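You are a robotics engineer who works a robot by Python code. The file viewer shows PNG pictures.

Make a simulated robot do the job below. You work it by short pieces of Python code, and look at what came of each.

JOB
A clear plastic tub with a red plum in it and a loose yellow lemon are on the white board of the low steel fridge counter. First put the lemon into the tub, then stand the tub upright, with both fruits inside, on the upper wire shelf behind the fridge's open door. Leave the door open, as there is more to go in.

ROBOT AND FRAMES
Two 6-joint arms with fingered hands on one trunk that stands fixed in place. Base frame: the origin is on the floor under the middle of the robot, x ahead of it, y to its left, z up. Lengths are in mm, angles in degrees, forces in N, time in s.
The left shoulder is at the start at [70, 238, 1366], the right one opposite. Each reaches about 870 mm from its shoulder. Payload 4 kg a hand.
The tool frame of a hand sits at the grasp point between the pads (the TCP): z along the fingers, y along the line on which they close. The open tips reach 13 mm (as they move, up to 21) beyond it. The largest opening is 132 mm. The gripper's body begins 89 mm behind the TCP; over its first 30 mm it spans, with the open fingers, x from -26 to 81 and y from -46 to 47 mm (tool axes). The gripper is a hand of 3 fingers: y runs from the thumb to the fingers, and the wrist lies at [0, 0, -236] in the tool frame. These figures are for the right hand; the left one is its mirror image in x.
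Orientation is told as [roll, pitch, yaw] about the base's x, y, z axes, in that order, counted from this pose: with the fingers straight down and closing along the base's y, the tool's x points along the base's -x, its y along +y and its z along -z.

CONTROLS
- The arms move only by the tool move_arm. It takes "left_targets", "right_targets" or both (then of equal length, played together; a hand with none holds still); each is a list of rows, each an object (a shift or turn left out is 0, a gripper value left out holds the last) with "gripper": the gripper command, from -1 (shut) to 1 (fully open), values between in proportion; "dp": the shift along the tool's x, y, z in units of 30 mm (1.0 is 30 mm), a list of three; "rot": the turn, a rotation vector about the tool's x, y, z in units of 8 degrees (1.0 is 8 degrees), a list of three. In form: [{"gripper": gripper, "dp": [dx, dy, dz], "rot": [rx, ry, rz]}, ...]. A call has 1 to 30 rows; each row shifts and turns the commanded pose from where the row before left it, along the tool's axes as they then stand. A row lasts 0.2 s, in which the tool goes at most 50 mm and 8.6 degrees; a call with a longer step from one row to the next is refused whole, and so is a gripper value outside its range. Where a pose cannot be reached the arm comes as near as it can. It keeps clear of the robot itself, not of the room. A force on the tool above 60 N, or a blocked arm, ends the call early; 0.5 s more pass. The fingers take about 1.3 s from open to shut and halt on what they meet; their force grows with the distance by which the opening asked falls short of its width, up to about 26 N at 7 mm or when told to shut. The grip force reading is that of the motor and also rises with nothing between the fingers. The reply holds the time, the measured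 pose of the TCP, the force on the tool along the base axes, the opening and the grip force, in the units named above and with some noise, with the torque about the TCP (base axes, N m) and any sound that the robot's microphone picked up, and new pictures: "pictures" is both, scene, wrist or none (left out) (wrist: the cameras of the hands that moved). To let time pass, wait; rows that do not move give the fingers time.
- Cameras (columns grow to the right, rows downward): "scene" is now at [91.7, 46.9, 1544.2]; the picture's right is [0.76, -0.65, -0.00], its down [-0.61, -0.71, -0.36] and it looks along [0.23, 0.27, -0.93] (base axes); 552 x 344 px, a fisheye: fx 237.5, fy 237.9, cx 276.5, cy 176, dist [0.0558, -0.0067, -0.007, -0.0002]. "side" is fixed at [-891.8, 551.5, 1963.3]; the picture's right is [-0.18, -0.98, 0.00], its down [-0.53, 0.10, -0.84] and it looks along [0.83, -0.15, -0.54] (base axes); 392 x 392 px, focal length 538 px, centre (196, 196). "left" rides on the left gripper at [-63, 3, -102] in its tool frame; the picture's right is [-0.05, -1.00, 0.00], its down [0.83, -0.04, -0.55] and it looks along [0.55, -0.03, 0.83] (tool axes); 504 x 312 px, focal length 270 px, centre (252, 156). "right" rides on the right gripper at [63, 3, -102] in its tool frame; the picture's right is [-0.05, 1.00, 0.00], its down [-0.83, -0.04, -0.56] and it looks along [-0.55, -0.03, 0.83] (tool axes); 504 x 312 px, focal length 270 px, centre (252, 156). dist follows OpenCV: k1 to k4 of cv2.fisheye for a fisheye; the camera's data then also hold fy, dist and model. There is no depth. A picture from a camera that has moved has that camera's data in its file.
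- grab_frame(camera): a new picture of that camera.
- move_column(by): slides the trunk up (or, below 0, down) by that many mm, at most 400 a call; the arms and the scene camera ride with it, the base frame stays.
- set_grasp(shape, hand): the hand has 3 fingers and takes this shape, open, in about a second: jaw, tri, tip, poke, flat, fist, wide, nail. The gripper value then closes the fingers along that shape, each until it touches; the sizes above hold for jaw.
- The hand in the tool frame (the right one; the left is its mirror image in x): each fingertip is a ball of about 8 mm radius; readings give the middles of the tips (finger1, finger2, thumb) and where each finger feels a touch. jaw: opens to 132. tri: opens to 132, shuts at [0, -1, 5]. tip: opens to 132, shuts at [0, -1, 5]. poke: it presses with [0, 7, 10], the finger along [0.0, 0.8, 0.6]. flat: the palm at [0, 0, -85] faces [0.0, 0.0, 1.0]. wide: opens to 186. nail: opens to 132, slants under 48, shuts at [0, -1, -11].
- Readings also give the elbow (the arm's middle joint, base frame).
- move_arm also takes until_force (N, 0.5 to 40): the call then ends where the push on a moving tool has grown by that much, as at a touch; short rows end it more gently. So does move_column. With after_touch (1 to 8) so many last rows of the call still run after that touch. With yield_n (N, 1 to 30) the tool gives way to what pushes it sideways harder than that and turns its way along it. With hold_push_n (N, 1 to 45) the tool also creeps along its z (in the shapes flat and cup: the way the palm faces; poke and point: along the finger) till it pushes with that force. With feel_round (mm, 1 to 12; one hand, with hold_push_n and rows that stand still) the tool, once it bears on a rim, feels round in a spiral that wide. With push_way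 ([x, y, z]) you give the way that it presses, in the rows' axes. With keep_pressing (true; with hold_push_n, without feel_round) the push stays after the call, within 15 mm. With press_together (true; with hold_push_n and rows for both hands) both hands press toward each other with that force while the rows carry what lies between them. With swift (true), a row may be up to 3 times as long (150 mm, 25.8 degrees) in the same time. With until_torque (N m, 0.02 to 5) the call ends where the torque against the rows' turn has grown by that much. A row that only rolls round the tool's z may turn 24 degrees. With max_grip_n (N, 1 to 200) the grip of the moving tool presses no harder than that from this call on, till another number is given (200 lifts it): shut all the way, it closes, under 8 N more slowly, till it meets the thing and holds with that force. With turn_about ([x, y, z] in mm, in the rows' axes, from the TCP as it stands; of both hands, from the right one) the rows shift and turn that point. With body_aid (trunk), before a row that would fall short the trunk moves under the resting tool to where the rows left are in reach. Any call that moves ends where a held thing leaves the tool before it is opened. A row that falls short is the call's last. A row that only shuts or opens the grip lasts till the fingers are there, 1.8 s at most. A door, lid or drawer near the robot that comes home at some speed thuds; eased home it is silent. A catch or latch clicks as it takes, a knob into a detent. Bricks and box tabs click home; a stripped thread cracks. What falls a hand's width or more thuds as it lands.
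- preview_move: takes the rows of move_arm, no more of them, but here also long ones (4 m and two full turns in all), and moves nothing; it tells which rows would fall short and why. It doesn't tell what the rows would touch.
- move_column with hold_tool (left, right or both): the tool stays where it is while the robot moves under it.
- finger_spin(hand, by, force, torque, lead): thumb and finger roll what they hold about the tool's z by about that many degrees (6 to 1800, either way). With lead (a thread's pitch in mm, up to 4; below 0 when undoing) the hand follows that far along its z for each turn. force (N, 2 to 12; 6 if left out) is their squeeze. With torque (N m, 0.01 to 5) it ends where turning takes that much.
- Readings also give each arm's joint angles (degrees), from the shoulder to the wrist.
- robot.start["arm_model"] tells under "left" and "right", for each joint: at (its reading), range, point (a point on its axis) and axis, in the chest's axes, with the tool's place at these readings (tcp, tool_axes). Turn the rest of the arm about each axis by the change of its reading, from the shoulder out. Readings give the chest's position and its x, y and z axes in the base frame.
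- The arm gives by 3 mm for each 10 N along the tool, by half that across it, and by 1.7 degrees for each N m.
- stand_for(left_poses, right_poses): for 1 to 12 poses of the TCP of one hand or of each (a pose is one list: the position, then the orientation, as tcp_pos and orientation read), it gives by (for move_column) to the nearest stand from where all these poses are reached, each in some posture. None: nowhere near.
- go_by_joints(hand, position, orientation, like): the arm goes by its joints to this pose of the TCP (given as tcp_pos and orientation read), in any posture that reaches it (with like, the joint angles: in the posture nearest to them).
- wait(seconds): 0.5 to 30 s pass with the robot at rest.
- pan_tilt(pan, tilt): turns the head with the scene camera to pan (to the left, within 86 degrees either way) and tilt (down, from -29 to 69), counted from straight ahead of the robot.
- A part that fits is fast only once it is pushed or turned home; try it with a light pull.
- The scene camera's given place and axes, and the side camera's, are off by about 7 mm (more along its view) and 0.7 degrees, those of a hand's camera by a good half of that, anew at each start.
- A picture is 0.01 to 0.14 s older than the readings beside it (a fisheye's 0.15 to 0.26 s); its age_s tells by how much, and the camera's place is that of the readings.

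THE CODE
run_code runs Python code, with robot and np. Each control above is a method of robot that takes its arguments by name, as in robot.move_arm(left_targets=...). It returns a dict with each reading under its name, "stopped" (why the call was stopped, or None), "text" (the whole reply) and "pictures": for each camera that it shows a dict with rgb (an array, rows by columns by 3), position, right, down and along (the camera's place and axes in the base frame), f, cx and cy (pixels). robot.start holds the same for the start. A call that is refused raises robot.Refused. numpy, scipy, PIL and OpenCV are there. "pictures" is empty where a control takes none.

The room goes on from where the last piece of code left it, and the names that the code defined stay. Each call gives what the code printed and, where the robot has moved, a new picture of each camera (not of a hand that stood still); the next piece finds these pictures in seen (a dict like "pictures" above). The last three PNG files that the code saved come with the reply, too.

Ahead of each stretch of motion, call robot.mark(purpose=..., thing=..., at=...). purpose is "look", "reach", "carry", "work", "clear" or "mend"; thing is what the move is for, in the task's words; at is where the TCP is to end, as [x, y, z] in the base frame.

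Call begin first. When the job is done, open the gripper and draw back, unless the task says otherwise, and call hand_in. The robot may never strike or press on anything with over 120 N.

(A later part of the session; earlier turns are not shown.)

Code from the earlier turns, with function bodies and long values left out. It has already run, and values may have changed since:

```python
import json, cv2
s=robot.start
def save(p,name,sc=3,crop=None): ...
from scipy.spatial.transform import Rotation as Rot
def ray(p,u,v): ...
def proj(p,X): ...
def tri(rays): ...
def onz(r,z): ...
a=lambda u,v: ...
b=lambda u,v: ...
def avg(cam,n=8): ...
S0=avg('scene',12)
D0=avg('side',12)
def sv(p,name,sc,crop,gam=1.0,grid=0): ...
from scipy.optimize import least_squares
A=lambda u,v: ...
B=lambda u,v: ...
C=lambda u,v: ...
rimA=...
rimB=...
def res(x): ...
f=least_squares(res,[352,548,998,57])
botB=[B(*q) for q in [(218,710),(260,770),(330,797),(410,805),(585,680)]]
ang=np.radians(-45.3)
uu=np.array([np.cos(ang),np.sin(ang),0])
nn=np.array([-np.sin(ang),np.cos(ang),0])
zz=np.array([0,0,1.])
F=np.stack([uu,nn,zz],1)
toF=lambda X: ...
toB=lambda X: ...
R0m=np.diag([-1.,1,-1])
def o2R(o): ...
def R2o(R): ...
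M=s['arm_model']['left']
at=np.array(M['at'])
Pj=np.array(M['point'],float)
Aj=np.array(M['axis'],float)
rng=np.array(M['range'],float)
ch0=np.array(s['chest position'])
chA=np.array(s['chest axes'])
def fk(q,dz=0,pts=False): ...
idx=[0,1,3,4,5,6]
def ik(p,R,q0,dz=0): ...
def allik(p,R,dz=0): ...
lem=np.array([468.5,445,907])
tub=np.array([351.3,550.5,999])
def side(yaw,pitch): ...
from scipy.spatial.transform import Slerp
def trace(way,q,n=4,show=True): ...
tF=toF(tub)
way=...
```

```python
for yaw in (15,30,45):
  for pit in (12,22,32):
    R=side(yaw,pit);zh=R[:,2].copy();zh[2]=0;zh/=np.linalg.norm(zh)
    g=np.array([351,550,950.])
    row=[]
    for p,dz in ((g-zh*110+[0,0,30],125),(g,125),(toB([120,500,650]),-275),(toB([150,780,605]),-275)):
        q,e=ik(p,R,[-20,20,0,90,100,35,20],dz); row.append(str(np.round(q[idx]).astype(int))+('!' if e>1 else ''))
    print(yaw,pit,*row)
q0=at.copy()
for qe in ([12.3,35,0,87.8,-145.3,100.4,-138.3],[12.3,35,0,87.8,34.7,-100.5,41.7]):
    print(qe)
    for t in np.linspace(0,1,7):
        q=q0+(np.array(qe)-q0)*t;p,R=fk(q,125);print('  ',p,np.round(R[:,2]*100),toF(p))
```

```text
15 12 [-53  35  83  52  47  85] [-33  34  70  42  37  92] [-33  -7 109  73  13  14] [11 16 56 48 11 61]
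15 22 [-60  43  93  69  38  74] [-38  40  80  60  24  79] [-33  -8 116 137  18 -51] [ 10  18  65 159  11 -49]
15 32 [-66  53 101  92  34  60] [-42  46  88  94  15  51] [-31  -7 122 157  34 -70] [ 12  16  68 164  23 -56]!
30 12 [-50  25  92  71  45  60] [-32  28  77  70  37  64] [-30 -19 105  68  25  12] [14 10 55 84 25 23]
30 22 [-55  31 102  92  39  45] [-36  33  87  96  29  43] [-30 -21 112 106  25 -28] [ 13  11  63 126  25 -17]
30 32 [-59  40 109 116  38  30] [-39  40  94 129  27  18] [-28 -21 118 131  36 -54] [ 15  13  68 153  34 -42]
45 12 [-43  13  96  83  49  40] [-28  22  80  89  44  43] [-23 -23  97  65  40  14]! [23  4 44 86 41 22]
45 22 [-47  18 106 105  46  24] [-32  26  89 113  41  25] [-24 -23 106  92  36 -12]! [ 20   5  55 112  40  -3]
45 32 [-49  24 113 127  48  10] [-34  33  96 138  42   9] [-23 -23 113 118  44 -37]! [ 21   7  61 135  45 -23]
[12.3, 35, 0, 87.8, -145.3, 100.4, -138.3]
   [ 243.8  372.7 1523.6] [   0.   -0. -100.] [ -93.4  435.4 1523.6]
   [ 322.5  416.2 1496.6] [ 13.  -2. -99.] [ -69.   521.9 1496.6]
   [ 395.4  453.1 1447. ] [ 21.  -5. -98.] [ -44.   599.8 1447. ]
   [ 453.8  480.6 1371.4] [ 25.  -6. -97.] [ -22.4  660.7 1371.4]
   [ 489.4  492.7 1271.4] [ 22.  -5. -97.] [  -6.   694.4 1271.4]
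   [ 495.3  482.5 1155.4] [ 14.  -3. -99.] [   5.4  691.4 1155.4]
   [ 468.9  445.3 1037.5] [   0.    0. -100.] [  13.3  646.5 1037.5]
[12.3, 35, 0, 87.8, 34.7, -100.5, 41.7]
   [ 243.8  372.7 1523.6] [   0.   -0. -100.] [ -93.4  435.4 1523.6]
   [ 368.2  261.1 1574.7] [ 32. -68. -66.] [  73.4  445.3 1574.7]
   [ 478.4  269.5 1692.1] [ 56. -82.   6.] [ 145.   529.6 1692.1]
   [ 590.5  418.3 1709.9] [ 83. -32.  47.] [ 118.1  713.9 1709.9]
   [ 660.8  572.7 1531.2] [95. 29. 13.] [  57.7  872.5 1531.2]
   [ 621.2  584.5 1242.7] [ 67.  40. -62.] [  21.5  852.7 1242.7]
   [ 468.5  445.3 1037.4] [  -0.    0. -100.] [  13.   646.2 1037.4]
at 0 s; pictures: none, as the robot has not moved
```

```python
Rl=side(-47,90)
Rpre=Rot.from_rotvec(uu*np.radians(8)).as_matrix()@Rl
print(toF(Rpre[:,2])*100)
ppre=toB([13,622,1020])
qp,e=ik(ppre,Rpre,[12,35,0,88,-145,100,-138],0);print(qp,e,ppre,R2o(Rpre))
for t in np.linspace(0,1,13):
    q=at+(qp-at)*t;p,R=fk(q,0);print('  ',toF(p),'finger',toF(p+R@[0,84,13]),'elbow',toF(fk(q,0,True)[3]))
way=[('pre',ppre,Rpre,0),('lemon',lem,Rl,0),('up',lem+[0,0,125],Rl,125),
('over',[351,550,1045],side(10,98),125),('in',[351,550,977],side(10,98),125),('out',[351,550,1040],side(10,98),125)]
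qo=trace(way,qp)
R=side(30,12)
qs,e=ik(np.array([351,550,950.])-R[:,2]*125+[0,0,10],R,[-50,25,0,92,-109,-45,-120],125);print(qs,e)
for t in np.linspace(0,1,11):
    q=qo+(qs-qo)*t;p,R=fk(q,125);print('  ',toF(p),toF(R[:,2])*100,'tips',toF(p+R@[0,75,5]),toF(p+R@[0,-75,5]))
print(robot.stand_for(left_poses=[list(ppre)+list(R2o(Rpre)),list(lem)+list(R2o(Rl))])['text'])
```

```text
[  0.   13.9 -99. ]
[   9.4   44.9    0.   110.5 -138.   109.3 -124. ] 1.0993407911711622e-08 [ 451.3  428.3 1020. ] [  8.    0.2 -47. ]
   [ -93.4  435.4 1398.6] finger [-153.   494.6 1385.5] elbow [-373.5  333.5 1525.5]
   [ -86.3  470.  1381.8] finger [-138.9  535.8 1370.4] elbow [-368.7  366.  1504.3]
   [ -77.2  502.7 1361.8] finger [-122.8  573.8 1352.3] elbow [-361.9  395.2 1479.5]
   [ -66.7  533.  1338.7] finger [-105.6  608.2 1330.9] elbow [-353.3  420.5 1451.4]
   [ -55.5  560.3 1312.5] finger [ -87.9  638.7 1306.4] elbow [-343.2  441.3 1420.4]
   [ -44.   584.3 1283.2] finger [ -70.5  664.9 1278.7] elbow [-331.8  457.4 1387.2]
   [ -32.7  604.3 1251. ] finger [ -53.8  686.6 1248.1] elbow [-319.4  468.3 1352.3]
   [ -22.   620.  1216.3] finger [ -38.2  703.5 1214.6] elbow [-306.2  473.8 1316.4]
   [ -12.3  631.1 1179.3] finger [ -24.1  715.3 1178.7] elbow [-292.4  474.  1280.3]
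   [  -3.7  637.1 1140.6] finger [ -11.6  721.7 1140.6] elbow [-278.2  468.7 1244.5]
   [   3.4  637.7 1100.7] finger [  -0.9  722.6 1100.8] elbow [-263.7  458.2 1209.8]
   [   8.9  632.7 1060.2] finger [   8.1  717.7 1060. ] elbow [-248.9  442.6 1177. ]
   [  13.  622. 1020.] finger [  15.5  707.  1018.8] elbow [-234.1  422.3 1146.6]
lemon 1.0 [  12.2   34.6    0.    87.1 -145.7   99.8 -138.7] err 0.0 elbowF [-189.5  404.3 1114. ] wristF [  13.2  645.9 1143.4]
up 1.0 [  12.2   34.6    0.    87.1 -145.7   99.8 -138.7] err 0.0 elbowF [-189.5  404.3 1239. ] wristF [  13.2  645.9 1268.4]
over 1.0 [  -9.5   63.8    0.    89.2 -114.8   88.   -80.9] err 0.0 elbowF [-320.   422.6 1346.1] wristF [-125.3  663.4 1279.1]
in 1.0 [  -4.3   51.3    0.    79.4 -127.4   87.1  -88.5] err 0.0 elbowF [-287.3  402.4 1288.6] wristF [-125.3  663.4 1211.1]
out 1.0 [  -9.1   62.7    0.    88.5 -115.9   88.2  -81.4] err 0.0 elbowF [-317.9  420.8 1340.8] wristF [-125.3  663.4 1274.1]
[ -52.5   24.6    0.    94.4 -109.6  -45.5 -120.2] 1.6445948019729053e-09
   [-144.   636.4 1040. ] [ -7.9 -11.4 -99. ] tips [-206.1  678.5 1035. ] [ -82.8  593.1 1035. ]
   [-109.9  626.6  997. ] [  8.6  -4.9 -99.5] tips [-168.4  672.2  984.7] [-50.6 580.6 999.3]
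   [-79.6 615.2 964.4] [ 24.3   2.6 -97. ] tips [-134.6  663.2  946.7] [-22.1 567.3 972.4]
   [-55.5 603.7 941.9] [ 38.3  11.4 -91.7] tips [-107.7  653.4  920.8] [  0.6 555.  953.8]
   [-39.8 593.3 928.7] [ 49.3  22.  -84.2] tips [-90.5 643.9 906.2] [ 16.  544.8 942.7]
   [-34.3 584.3 923.5] [ 56.6  34.2 -75. ] tips [-85.3 634.9 901.4] [ 22.4 537.1 938.1]
   [-40.2 576.2 925.3] [ 59.4  47.6 -64.9] tips [-93.3 625.4 905.1] [ 18.8 531.7 939. ]
   [-58.1 567.6 932.9] [ 57.4  61.4 -54.2] tips [-114.9  613.8  915.9] [  4.4 527.4 944.4]
   [-87.7 556.5 945.6] [ 50.6  74.6 -43.2] tips [-149.3  597.7  933. ] [-21.  522.8 953.9]
   [-127.4  540.8  963.2] [ 39.5  86.1 -32.1] tips [-194.2  574.5  956. ] [-56.7 515.7 967.3]
   [-175.1  518.1  986. ] [ 24.8  94.6 -20.8] tips [-246.4  541.9  984.9] [-101.3  503.8  984.9]
by: 0.0
at 0 s; pictures: scene, side
```

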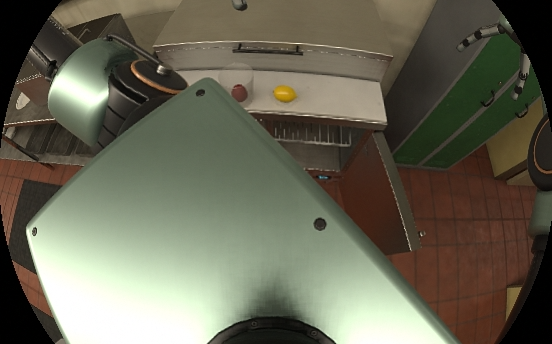

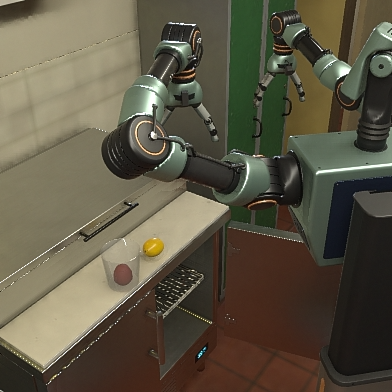

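```python
def st(r):
    print('t',r.get('time_s'),'stop',r['stopped'],'tcp',r['left_tcp_pos'],'F',toF(r['left_tcp_pos']),'o',r['left_orientation'],'f',r['left_contact_force'],'tq',r['left_torque'],'w',r['left_grip_width'],'gf',r['left_finger_force'])
    print('  q',r['left_joint angles'],'chest',r['chest position'],'tips',r['left_fingertips'])
robot.mark(purpose='reach',thing='lemon',at=[float(x) for x in lem])
r=robot.go_by_joints(hand='left',position=[float(x) for x in ppre],orientation=[float(x) for x in R2o(Rpre)],like=[float(x) for x in qp])
print(r['text'])
```

```text
time_s: 4.2
left_tcp_pos: [451.2, 428.3, 1019.5]
left_orientation: [7.9, 0.0, -46.9]
left_contact_force: [0.0, 0.7, -0.3]
left_torque: [0.03, 0.0, 0.01]
left_grip_width: 131.9
left_finger_force: 0.1
left_shape: jaw
left_fingertips: [[-12.2, 74.2, 5.4], [11.8, 74.6, 5.0], [-0.1, -75.4, 3.9]]
left_joint angles: [8.4, 45.9, 0.0, 111.6, -136.9, 108.7, -122.8]
left_elbow: [133.2, 468.7, 1148.1]
right_tcp_pos: [629.9, 11.4, 1318.4]
right_orientation: [-0.1, 0.2, 0.1]
right_contact_force: [-0.4, -0.2, -0.2]
right_torque: [0.01, -0.01, 0.0]
right_grip_width: 132.0
right_finger_force: 0.1
right_shape: jaw
right_fingertips: [[12.0, 74.4, 5.1], [-11.7, 74.3, 5.1], [-0.5, -74.6, 3.9]]
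right_joint angles: [99.9, -23.0, 0.0, 16.4, 4.2, -115.5, -65.4]
right_elbow: [353.4, -114.5, 1448.2]
trunk travel left (down, up): [-812.0, 128.0]
chest position: [3.5, 2.6, 1367.6]
chest axes: [[1.0, 0.0, -0.0029], [0.0, 1.0, -0.0015], [0.0029, 0.0015, 1.0]]
head pan, tilt: [49.3, 68.8]
at 4 s; pictures: scene, left, side
```

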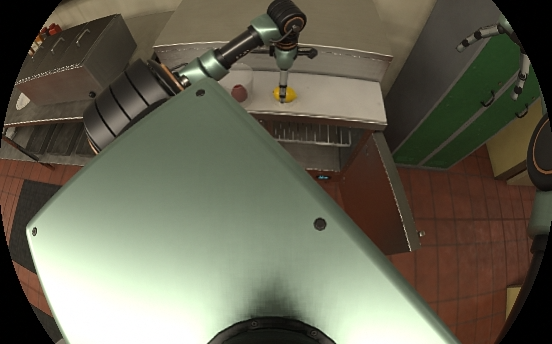

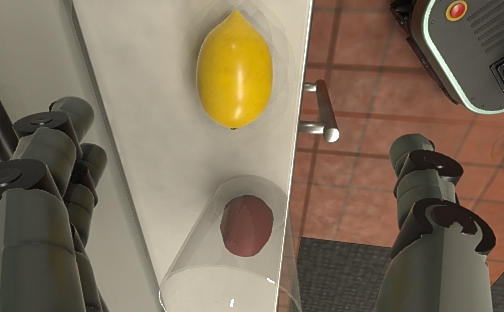

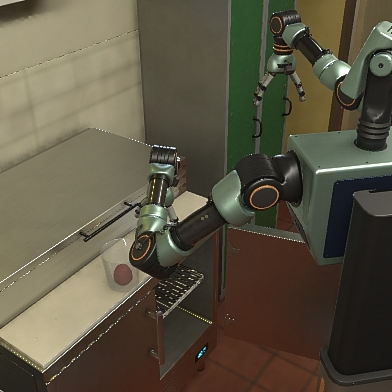

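```python
L1=avg('left',6);S1=avg('scene',6);D1=avg('side',6)
print({k:v for k,v in L1.items() if k!='rgb'})
sv(L1,'a.png',4,(120,0,380,312),1,20)
sv(D1,'b.png',8,(80,130,230,310),0.8,10)
im=L1['rgb'].astype(int)
m=((im[...,0]-im[...,2])>90)&(im[...,1]>90)&(im[...,0]-im[...,1]<70)
m[:,290:]=0;m[140:]=0
ys,xs=np.nonzero(m);print(xs.min(),xs.max(),ys.min(),ys.max(),xs.mean(),ys.mean())
rl=ray(L1,xs.mean(),ys.mean())
X,e=tri([rl,A(955,527),B(762,267)]);print(X,toF(X),e)
for z in (900,905,910):print(z,toF(onz(rl,z)),toF(onz(ray(L1,xs.min(),70),z)),toF(onz(ray(L1,xs.max(),70),z)),toF(onz(ray(L1,235,10),z)),toF(onz(ray(L1,234,128),z)))
X,e=tri([ray(L1,246.5,226),A(412,518),B(396,597)]);print('plum',X,toF(X),e)
for z in (875,880):print('edge',toF(onz(ray(L1,311,2),z)),toF(onz(ray(L1,277,308),z)),toF(onz(ray(L1,74,2),z)),toF(onz(ray(L1,157,283),z)))
```

```text
{'position': array([ 486.3,  376.9, 1121.1]), 'right': array([-0.7, -0.7, -0.1]), 'down': array([-0.7,  0.5,  0.5]), 'along': array([-0.3,  0.5, -0.8]), 'f': 270.0, 'cx': 252.0, 'cy': 156.0, 'age_s': 0.105}
200 271 10 127 235.27508596436385 73.20256330103157
[469.6 447.8 906.7] [ 12.  648.8 906.7] [4.5, 1.2, 4.8]
900 [  7.  653.9 900. ] [  7.7 684.  900. ] [ 11.6 624.4 900. ] [ 53.4 653.6 900. ] [-44.3 655.6 900. ]
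905 [  8.6 652.9 905. ] [  9.3 682.3 905. ] [ 13.  624.1 905. ] [ 53.9 652.7 905. ] [-41.6 654.6 905. ]
910 [ 10.1 651.9 910. ] [ 10.8 680.7 910. ] [ 14.4 623.8 910. ] [ 54.4 651.7 910. ] [-38.9 653.6 910. ]
plum [347.8 551.  916.2] [-147.   634.9  916.2] [7.7, 4.6, 6.7]
edge [ 58.8 598.1 875. ] [-396.7  590.1  875. ] [ 52.  800.9 875. ] [-375.2  801.3  875. ]
edge [ 59.2 598.4 880. ] [-387.2  590.5  880. ] [ 52.4 797.  880. ] [-366.1  797.4  880. ]
at 4 s; pictures: a.png, b.png
```

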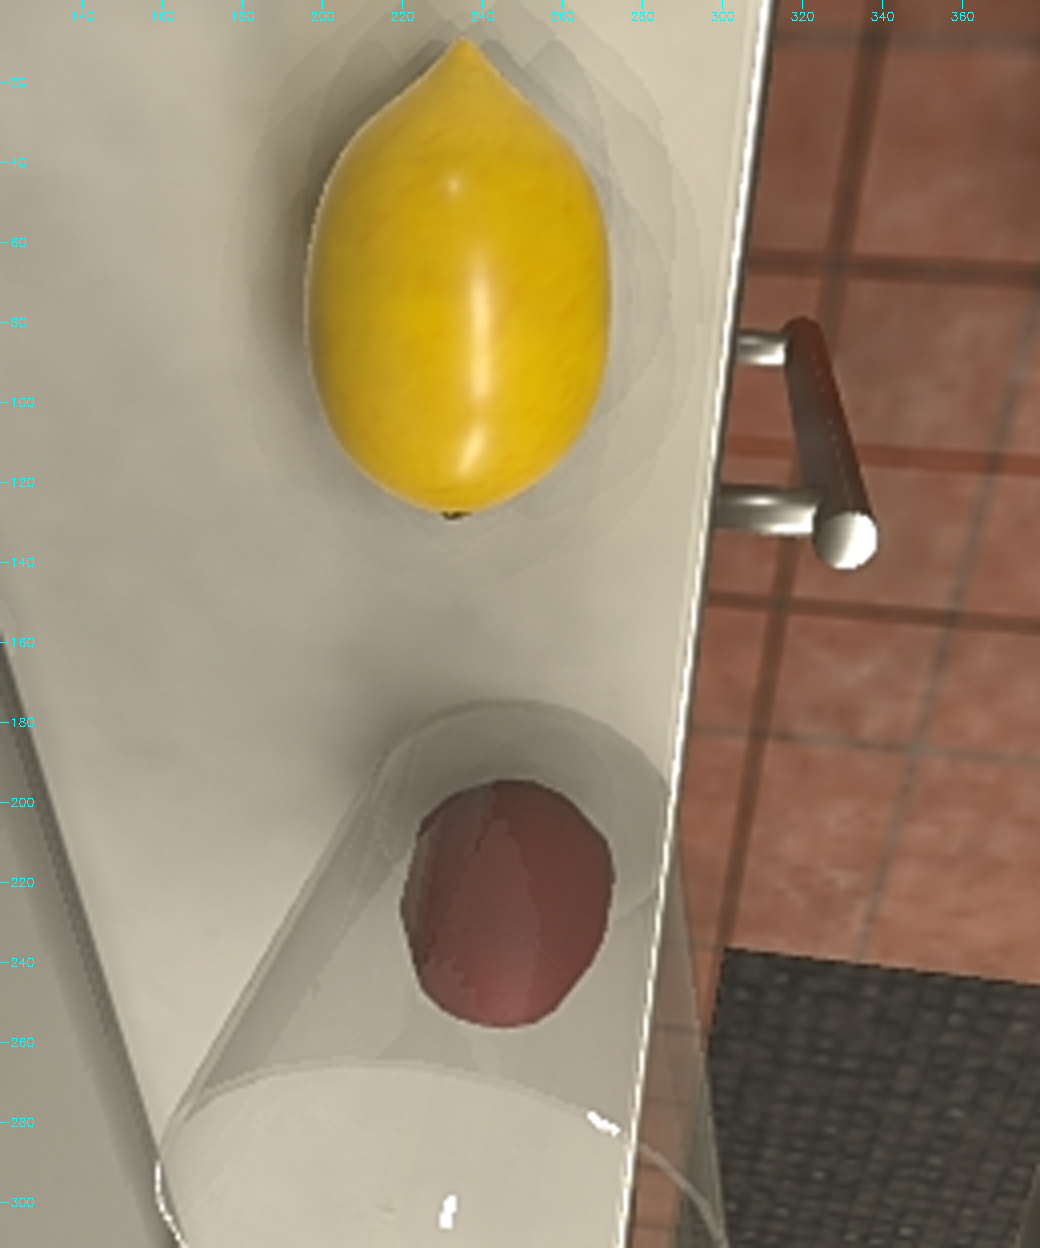

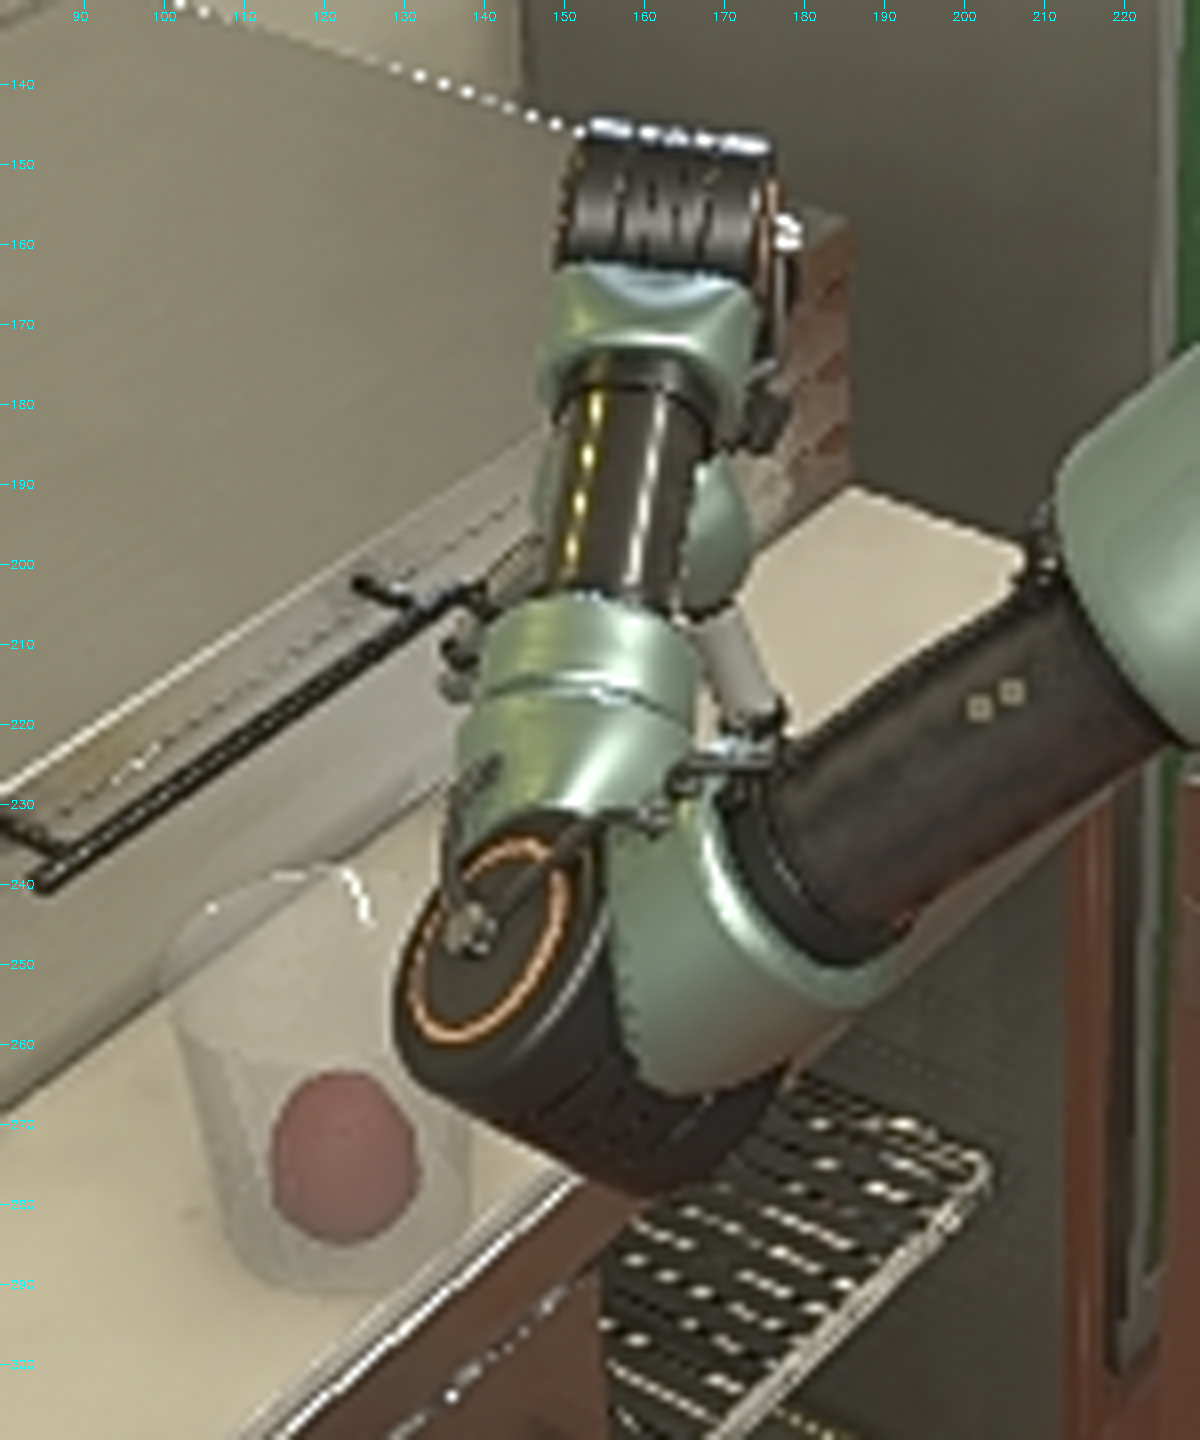

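```python
def pose(r): return np.array(r['left_tcp_pos'],float),o2R(r['left_orientation'])
g_of=lambda w: float(np.clip(w/66-1,-1,1))
def rows_from(p,R,poses,grips=None):
    rows=[]
    for i,(p1,R1) in enumerate(poses):
        row={'dp':[float(x) for x in R.T@(p1-p)/30],'rot':[float(x) for x in np.degrees(Rot.from_matrix(R.T@R1).as_rotvec())/8]}
        if grips is not None and grips[i] is not None: row['gripper']=float(grips[i])
        rows.append(row);p,R=p1,R1
    return rows
def ease(n,k=0.6):
    t=np.linspace(0,1,n+1)[1:]; return (1-k)*t+k*(3*t**2-2*t**3)
def line(p,R,p1,R1,n,k=0.6):
    sl=Slerp([0,1],Rot.from_matrix([R,R1]))
    return [(p+(p1-p)*t,sl(min(t,1)).as_matrix()) for t in ease(n,k)]
p,R=pose(r)
pg=toB([10,651,917]);Rl=side(-46,90)
ps=line(p,R,pg,Rl,7)
# finish the sideways part early
ps=[(np.r_[(p+(pg-p)*min(1,t*1.4))[:2],x[2]],RR) for (x,RR),t in zip(ps,ease(7))]
rows=rows_from(p,R,ps,[g_of(w) for w in (122,112,102,92,90,90,90)])
print(robot.preview_move(left_targets=rows)['text'])
robot.mark(purpose='reach',thing='lemon',at=[float(x) for x in pg])
r=robot.move_arm(left_targets=rows);st(r)
```

```text
every row is in reach
left fingertips at the last pose, as now bent (base frame): [[531.0, 494.0, 913.0], [515.0, 511.0, 913.0], [416.0, 399.0, 913.0]]
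t 6.1 stop None tcp [469.4, 450.4, 919.4] F [ 10.  650.5 919.4] o [0.2, 0.4, -46.0] f [0.9, 0.8, -0.5] tq [0.03, 0.02, 0.01] w 86.5 gf 0.0
  q [11.8, 36.2, 0.0, 89.1, -144.4, 100.9, -136.6] chest [3.6, 2.6, 1367.6] tips [[-12.5, 51.8, 4.5], [12.5, 52.3, 5.0], [-0.4, -52.2, 3.8]]
at 6 s; pictures: scene, left, side
```

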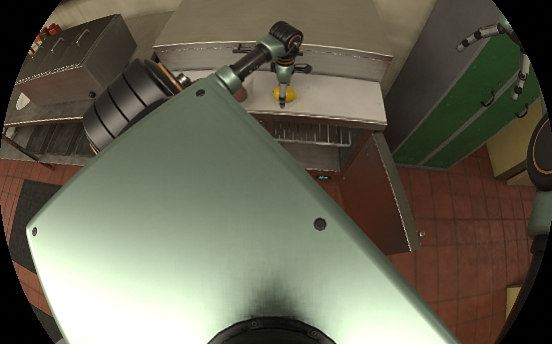

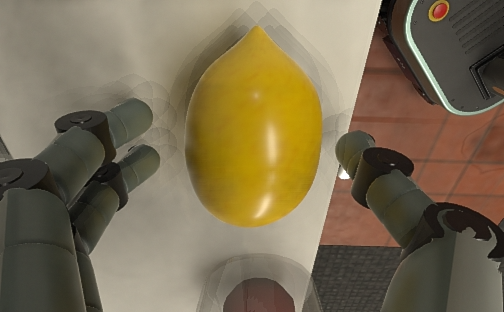

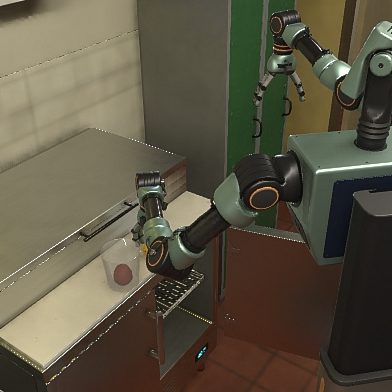

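```python
L2=avg('left',4);S2=avg('scene',4)
r2=robot.grab_frame(camera='left');print(r2.get('left_tcp_pos'))
im=sv(L2,'a.png',3,(0,0,504,312),0.8,20)
def lemmask(P):
    im=P['rgb'].astype(float)
    m=((im[...,2]<0.45*im[...,1])&(im[...,1]>0.62*im[...,0])&(im[...,0]>50)).astype(np.uint8)
    n,lab,stt,c=cv2.connectedComponentsWithStats(m);k=1+np.argmax(stt[1:,4])
    cs,_=cv2.findContours((lab==k).astype(np.uint8),cv2.RETR_EXTERNAL,cv2.CHAIN_APPROX_NONE)
    return cs[0][:,0,:]
for P in (L1,L2):
    c=lemmask(P);print(c.min(0),c.max(0))
# side tangent rays give the axis and radius
def tang(P):
    c=lemmask(P);ds=np.array([toF(ray(P,*q)[1]) for q in c]);an=np.arctan2(ds[:,1],-ds[:,2]);o=toF(P['position'])
    bn=np.arctan2(ds[:,0],-ds[:,2])
    return o,an.min(),an.max(),bn.min(),bn.max()
T=[tang(L1),tang(L2)]
def res(x):
    out=[]
    for o,a0,a1,_,_ in T:
        for a_,sg in ((a0,1),(a1,-1)):
            out.append(sg*((x[0]-o[1])*np.cos(a_)+(x[1]-o[2])*np.sin(a_))-x[2])
    return out
f=least_squares(res,[650,908,30]);print('N,z,rad',f.x,f.fun)
for o,_,_,b0,b1 in T: print(o[0]+(o[2]-f.x[1])*np.tan([b0,b1]))
X,e=tri([ray(L1,236,10),ray(L2,255,25)]);print('tip',toF(X),e)
p,R=pose(r)
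for t in r['left_fingertips']: print(proj(L2,p+R@np.array(t)))
```

```text
None
[199  11] [271 128]
[188  27] [321 226]
N,z,rad [650.4 919.6  27.9] [-0.1 -0.7  0.1  0.7]
[-34.   54.7]
[-41.2  58.6]
tip [ 55.  652.3 900.9] [1.5, 1.5]
[[134.1 111. ]]
[[143.3 158.7]]
[[367.  146.9]]
at 6 s; pictures: a.png
```

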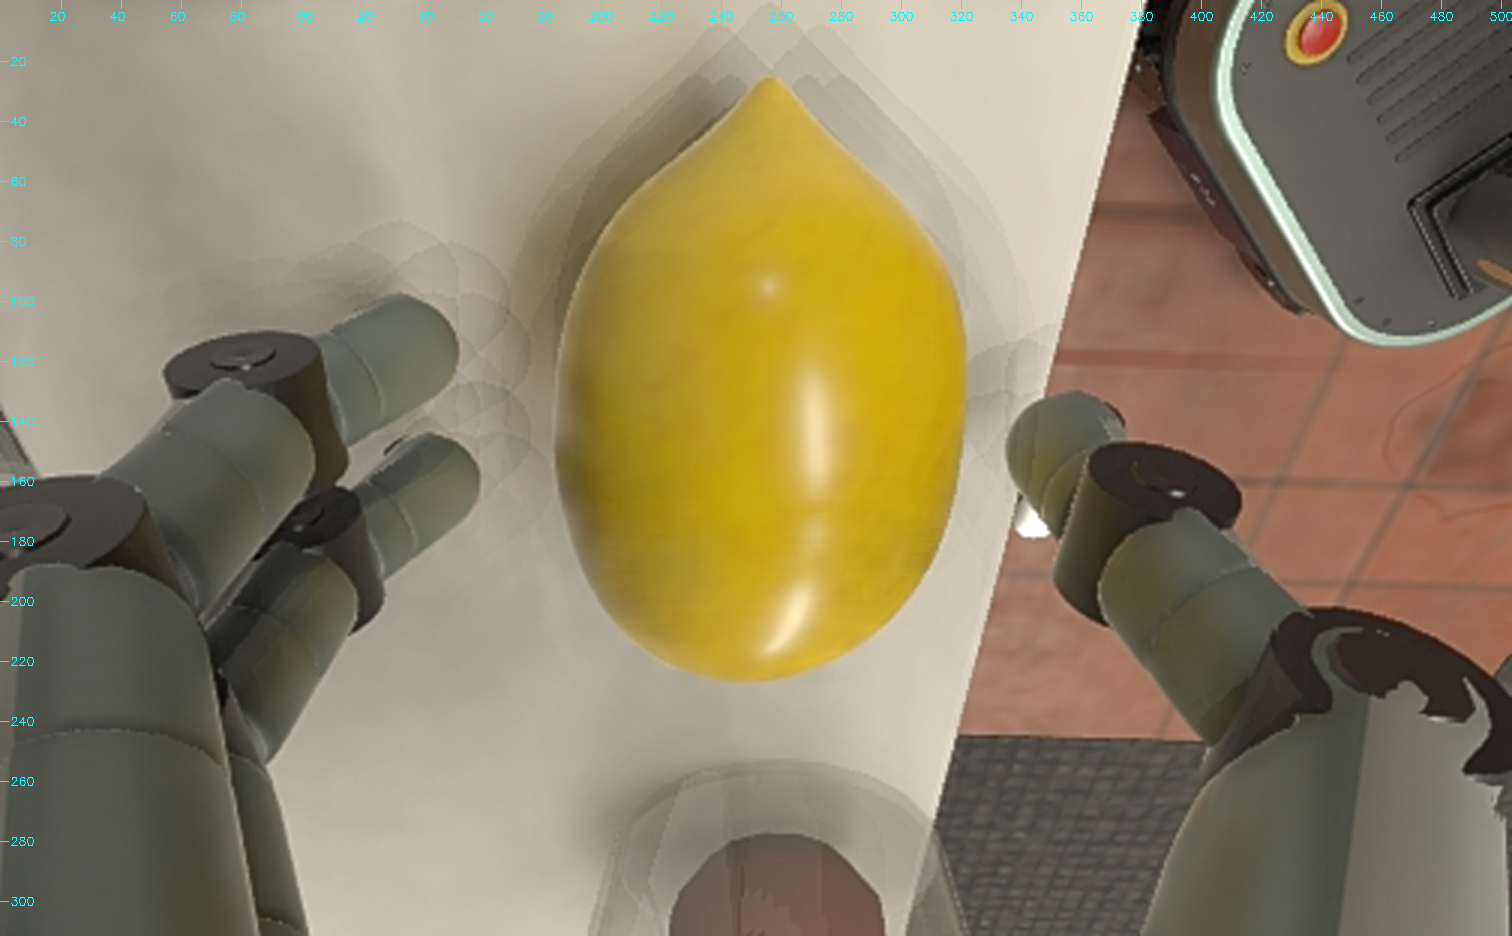

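```python
def tool_pt(P,p,R,u,v,x):
    o,d=ray(P,u,v);o=R.T@(o-p);d=R.T@d;return o+d*(x-o[0])/d[0]
for nm,u,v,x in [('f tip',133,114,-12),('f DIP',80,118,-22),('f DIP outer',55,125,-22),('f PIP',0,172,-24),('t tip',354,148,0),('t DIP',388,160,-10),('t DIP outer',413,165,-10),('t PIP',462,216,-12),('t PIP outer',502,235,-12)]:
    print(nm,tool_pt(L2,p,R,u,v,x))
def tang2(P,l,rr):
    o=toF(P['position']);return o,[np.arctan2(toF(ray(P,*q)[1])[1],-toF(ray(P,*q)[1])[2]) for q in (rr,l)]
T2=[tang2(L1,(196,78),(272,68)),tang2(L2,(184.3,145),(321.7,125))]
def res(x):
    return [sg*((x[0]-o[1])*np.cos(a_)+(x[1]-o[2])*np.sin(a_))-x[2] for o,an in T2 for a_,sg in zip(an,(1,-1))]
f=least_squares(res,[650,908,30]);print('N,z,rad',f.x,f.fun)
E=lambda u,v:ray(L1,120+(u+.5)/4-.5,(v+.5)/4-.5)
rimL=[E(*q) for q in [(157,1180),(175,1122),(240,1080),(380,1062),(500,1080),(603,1122),(680,1180),(722,1240),(182,1243)]]
def res(x): return [np.hypot(*(onz(q,x[2])[:2]-x[:2]))-x[3] for q in rimL+rimA+rimB]
f=least_squares(res,[352,548,998,57]);print('rim',f.x,toF(f.x[:3]),f.fun)
for z in (990,995,1000,1005):
    f=least_squares(lambda x:[np.hypot(*(onz(q,z)[:2]-x[:2]))-x[2] for q in rimL],[350,550,57]);print(z,toF([*f.x[:2],z]),f.x[2])
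botL=[E(*q) for q in [(380,765),(420,720),(500,698),(600,720),(665,775)]]
for z in (875,880):
    f=least_squares(lambda x:[np.hypot(*(onz(q,z)[:2]-x[:2]))-x[2] for q in botL],[350,550,45]);print(z,toF([*f.x[:2],z]),f.x[2])
print('bottom near edge',toF(tri([E(500,698),ray(L2,260,253)])[0]),'plum near',toF(tri([E(512,780),ray(L2,260,277.5)])[0]))
```

```text
f tip [-12.   51.7   2.6]
f DIP [-22.   57.5 -22.7]
f DIP outer [-22.   62.2 -28.2]
f PIP [-24.   57.8 -54.3]
t tip [ -0. -46.   3.]
t DIP [-10.  -48.2 -21.1]
t DIP outer [-10.  -56.2 -23.6]
t PIP [-12.  -55.5 -50.2]
t PIP outer [-12.  -61.7 -56.4]
N,z,rad [651.8 916.3  29. ] [-0.  -0.1  0.   0.1]
rim [ 345.9  552.4 1006.4   56.4] [-149.3  634.4 1006.4] [10.3  5.6  0.6 -4.8 -7.  -8.3 -7.9 -4.7 14.9 -8.2 -9.  -7.3  0.7  3.2
  5.8  6.1  5.5  4.2 -3.  -1.7 -8.  -8.3 -3.7 -1.2  2.9  7.6  7.6  7.9
  1.4 -1.3]
990 [-193.8  645.5  990. ] 69.34967817584763
995 [-183.6  644.1  995. ] 66.7047629155415
1000 [-173.4  642.8 1000. ] 64.05984765706165
1005 [-163.1  641.5 1005. ] 61.4149322339826
875 [-164.6  640.6  875. ] 48.77288079758348
880 [-159.8  640.   880. ] 47.78196489393565
bottom near edge [-98.1 643.2 896.6] plum near [-126.3  640.6  897.7]
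at 6 s; pictures: none, as the robot has not moved
```

```python
r=robot.move_arm(left_targets=[{'dp':[0,0,0.1],'gripper':g_of(72)},{'gripper':-1}],max_grip_n=10,pictures='wrist');st(r);print(r['text'])
```

```text
t 8.4 stop None tcp [468.7, 451.5, 915.0] F [  8.8 650.7 915. ] o [0.2, 0.4, -46.0] f [0.3, 0.1, -0.4] tq [-0.02, -0.02, 0.0] w 47.7 gf 9.9
  q [11.6, 36.0, 0.0, 88.6, -144.6, 100.4, -136.8] chest [3.7, 2.7, 1367.6] tips [[-11.7, 30.3, 5.3], [12.0, 29.6, 4.8], [-0.5, -35.1, 4.3]]
time_s: 8.4
left_tcp_pos: [468.7, 451.5, 915.0]
left_orientation: [0.2, 0.4, -46.0]
left_contact_force: [0.3, 0.1, -0.4]
left_torque: [-0.02, -0.02, 0.0]
left_grip_width: 47.7
left_finger_force: 9.9
left_shape: jaw
left_fingertips: [[-11.7, 30.3, 5.3], [12.0, 29.6, 4.8], [-0.5, -35.1, 4.3]]
left_touch: [[-10.0, 25.0, 5.6], [9.9, 23.3, 3.9], [0.1, -29.4, 0.4]]
left_joint angles: [11.6, 36.0, 0.0, 88.6, -144.6, 100.4, -136.8]
left_elbow: [151.3, 428.0, 1119.7]
right_tcp_pos: [630.0, 11.5, 1318.3]
right_orientation: [-0.1, 0.2, 0.1]
right_contact_force: [0.3, -0.3, 0.2]
right_torque: [0.02, -0.02, 0.02]
right_grip_width: 132.0
right_finger_force: 0.1
right_shape: jaw
right_fingertips: [[12.0, 74.4, 5.1], [-11.7, 74.3, 5.1], [-0.5, -74.6, 3.9]]
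right_joint angles: [99.9, -23.0, 0.0, 16.5, 4.2, -115.6, -65.4]
right_elbow: [353.4, -114.5, 1448.2]
left joints allow a turn about the tool's z of: [30.0, -310.0]
trunk travel left (down, up): [-812.0, 128.0]
chest position: [3.7, 2.7, 1367.6]
chest axes: [[1.0, 0.0, -0.003], [0.0, 1.0, -0.0015], [0.003, 0.0015, 1.0]]
head pan, tilt: [49.3, 68.8]
at 8 s; pictures: scene, left, side
```

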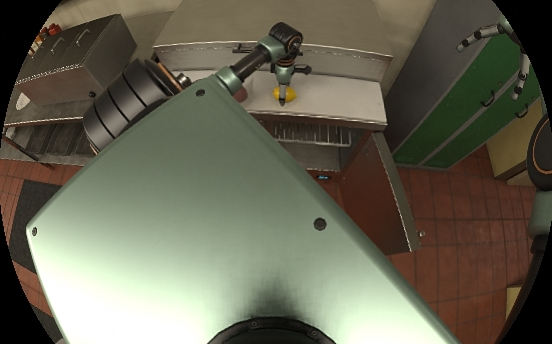

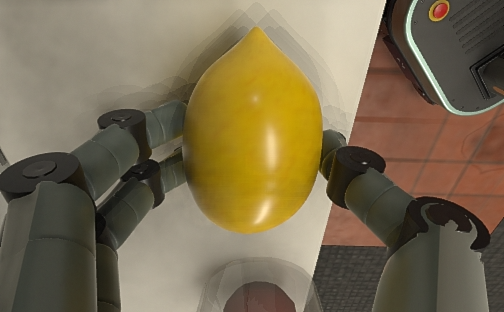

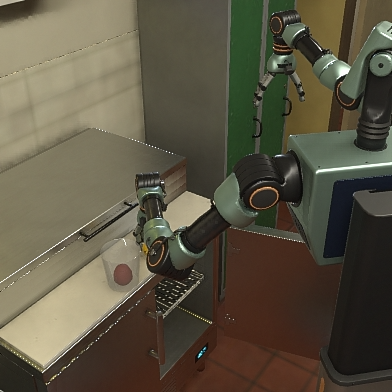

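```python
robot.mark(purpose='carry',thing='lemon',at=[349,557,1000])
r=robot.move_column(by=126);st(r);print(r.get('left_touch'),r['trunk travel left (down, up)'])
L3=avg('left',6);S3=avg('scene',6);D3=avg('side',6)
sv(L3,'a.png',3,(0,0,504,312),0.9,20)
sv(S3,'b.png',8,(200,10,340,140),0.8,10);
```

```text
t 10.4 stop None tcp [469.7, 450.5, 1040.9] F [  10.2  650.7 1040.9] o [0.2, 0.4, -46.0] f [0.5, -1.3, -0.7] tq [0.02, 0.01, 0.01] w 46.5 gf 9.9
  q [11.7, 36.0, 0.0, 88.9, -144.6, 100.6, -136.7] chest [4.5, 2.2, 1490.7] tips [[-12.4, 30.4, 4.6], [12.3, 28.4, 5.8], [0.1, -34.0, 3.3]]
[[-9.9, 25.1, 4.6], [10.3, 22.2, 2.9], [0.0, -28.4, 1.2]] [-938.0, 2.0]
at 10 s; pictures: scene, right, left, side, a.png, b.png
```

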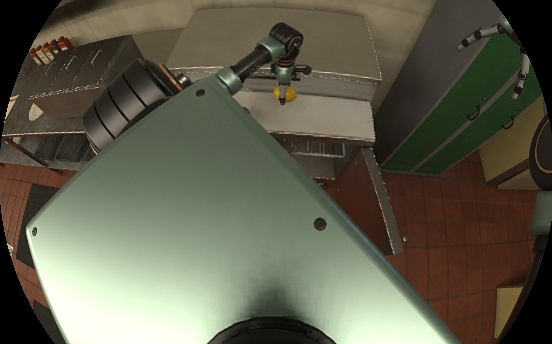

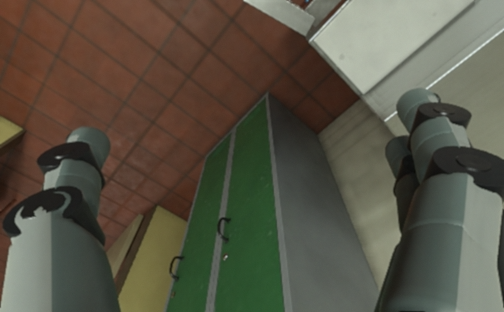

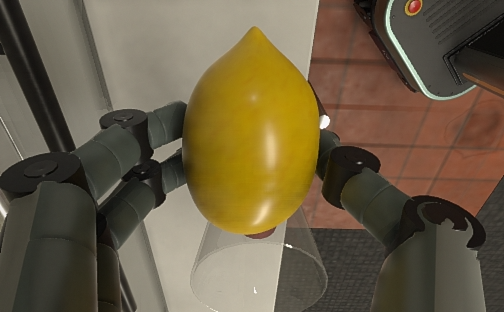

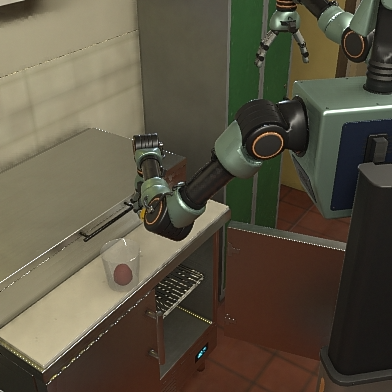

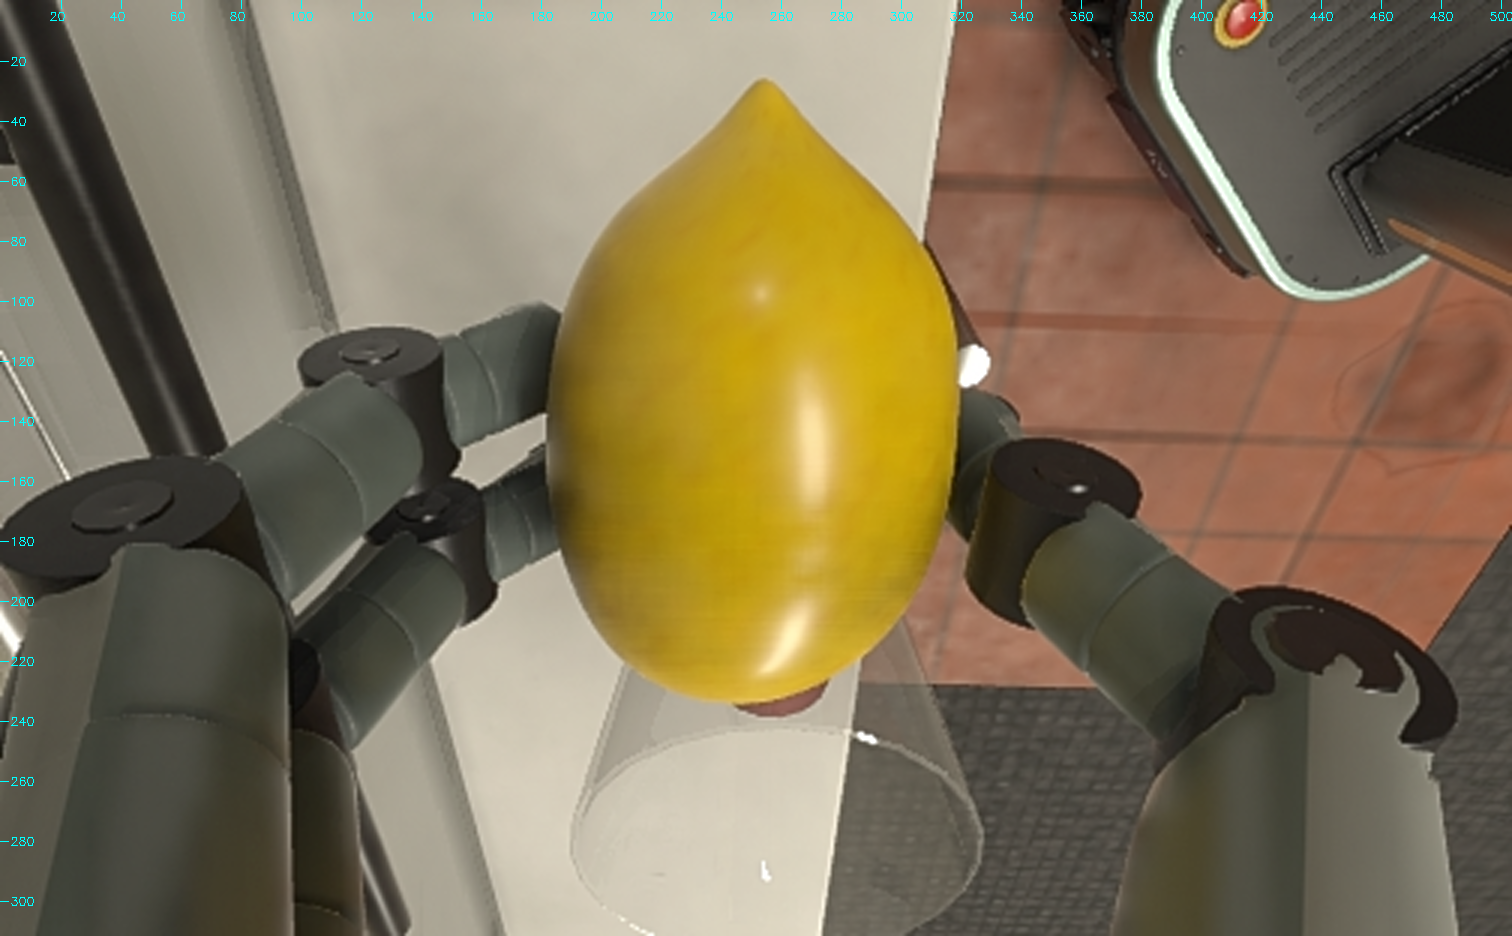

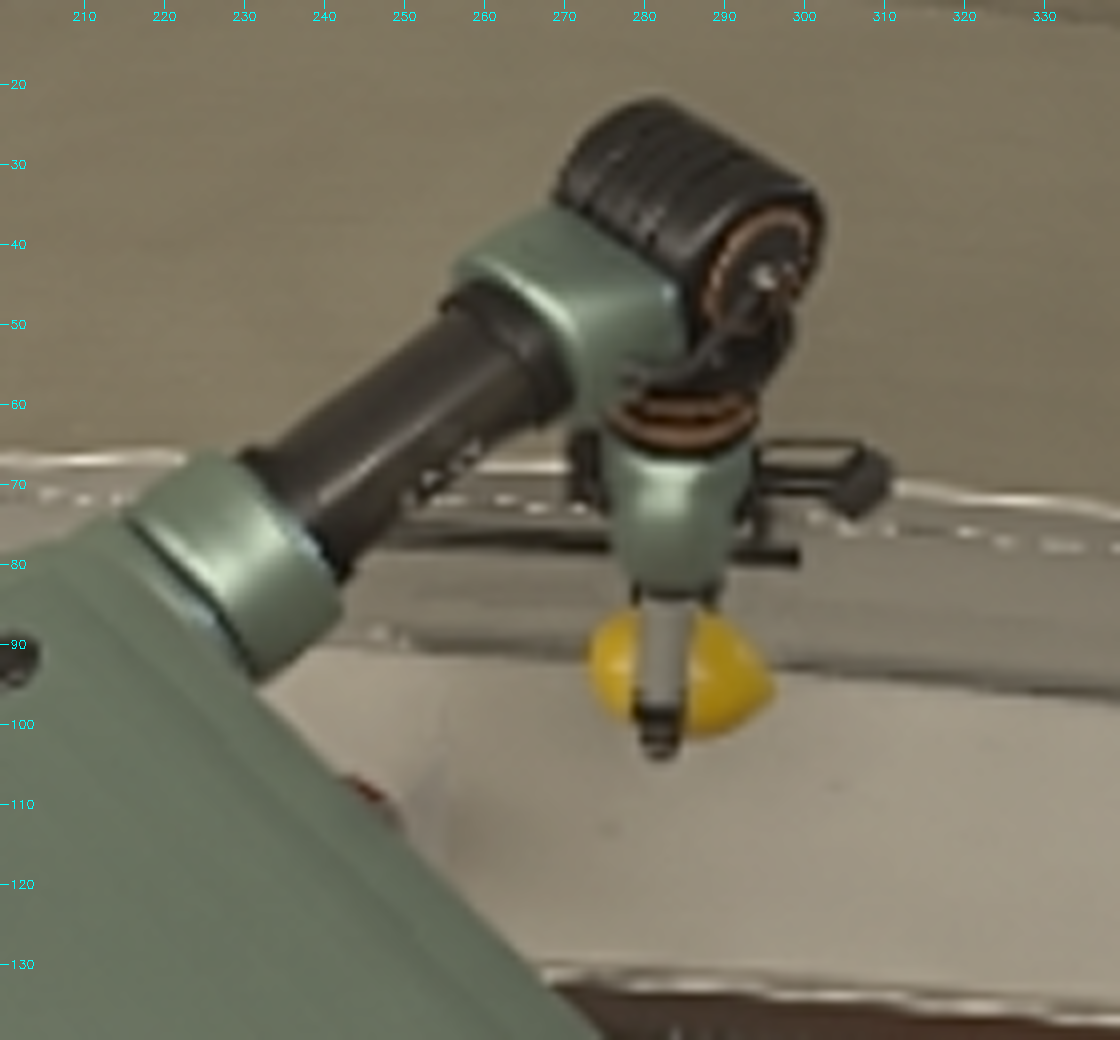

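```python
G=lambda P,u,v:ray(P,(u+.5)/3-.5,(v+.5)/3-.5)
rim3=[G(L3,*q) for q in [(572,845),(590,800),(640,760),(700,738),(780,728),(866,738),(930,766),(970,805),(982,845),(965,890),(920,925),(635,925),(590,890)]]
def fitrim(rs,x0=[350,552,1005,57]):
    f=least_squares(lambda x:[np.hypot(*(onz(q,x[2])[:2]-x[:2]))-x[3] for q in rs],x0);return f
f=fitrim(rim3+rimL);print(toF(f.x[:3]),f.x[3],f.fun)
for z in (995,1000,1005,1010,1015):
    f=least_squares(lambda x:[np.hypot(*(onz(q,z)[:2]-x[:2]))-x[2] for q in rim3],[350,550,57]);print(z,toF([*f.x[:2],z]),f.x[2],np.abs(f.fun).max())
p,R=pose(r)
for nm,u,v,x in [('f DIP',123,117,-22),('f DIP outer',100,122,-22),('f PIP',41,169,-24),('f PIP outer',0,183,-24),('t DIP',355,158,-10),('t DIP outer',380,163,-10),('t PIP',443,214,-12),('t PIP outer',485,235,-12)]:
    print(nm,tool_pt(L3,p,R,u,v,x))
print('thumb proj scene',proj(S3,p+R@[0,-34,3.3]),'wrist',proj(S3,p+R@[0,0,-236]))
print('side wrist',proj(D3,p+R@[0,0,-236]),proj(D3,p+R@[0,30,5]),proj(D3,p))
pr=np.array(r['right_tcp_pos']);Rr=o2R(r['right_orientation'])
print('right tips side',proj(D3,[pr+Rr@np.array(t) for t in r['right_fingertips']]),'scene',proj(S3,[pr+Rr@np.array(t) for t in r['right_fingertips']]))
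sv(D3,'a.png',12,(240,0,330,80),0.8,10)
sv(S3,'b.png',12,(445,20,545,110),0.8,10)
sv(D3,'c.png',10,(95,125,195,245),0.8,10);
```

```text
[-142.7  638.8 1015.1] 56.35216354686152 [ 0.7  0.2 -0.  -0.1  0.2  0.4 -0.  -0.2  0.1  0.5 -0.  -0.5  0.3 -0.5
 -0.4 -0.4 -0.   0.5  0.  -0.6 -0.3  0.2]
995 [-177.   636.5  995. ] 65.40183308829361 0.6977061903587725
1000 [-168.4  637.1 1000. ] 63.17728094238291 0.6739746868878242
1005 [-159.9  637.7 1005. ] 60.952728796973915 0.6502431850138066
1010 [-151.4  638.2 1010. ] 58.7281766508115 0.6265116805213751
1015 [-142.8  638.8 1015. ] 56.50362453095005 0.6027802791207364
f DIP [-22.   44.3 -19.2]
f DIP outer [-22.   49.9 -23.5]
f PIP [-24.   49.8 -51.6]
f PIP outer [-24.   54.9 -56.9]
t DIP [-10.  -37.1 -19.7]
t DIP outer [-10.  -45.4 -22.3]
t PIP [-12.  -51.5 -49. ]
t PIP outer [-12.  -58.2 -55.9]
thumb proj scene [[282.3 100. ]] wrist [[285.5  34.9]]
side wrist [[145.5 141.6]] [[141.4 209.4]] [[148.9 211.2]]
right tips side [[258.7  61.2]
 [256.6  58.7]
 [304.9  56.5]] scene [[460.8  44.9]
 [463.8  42. ]
 [515.2  92.4]]
at 10 s; pictures: a.png, b.png, c.png
```

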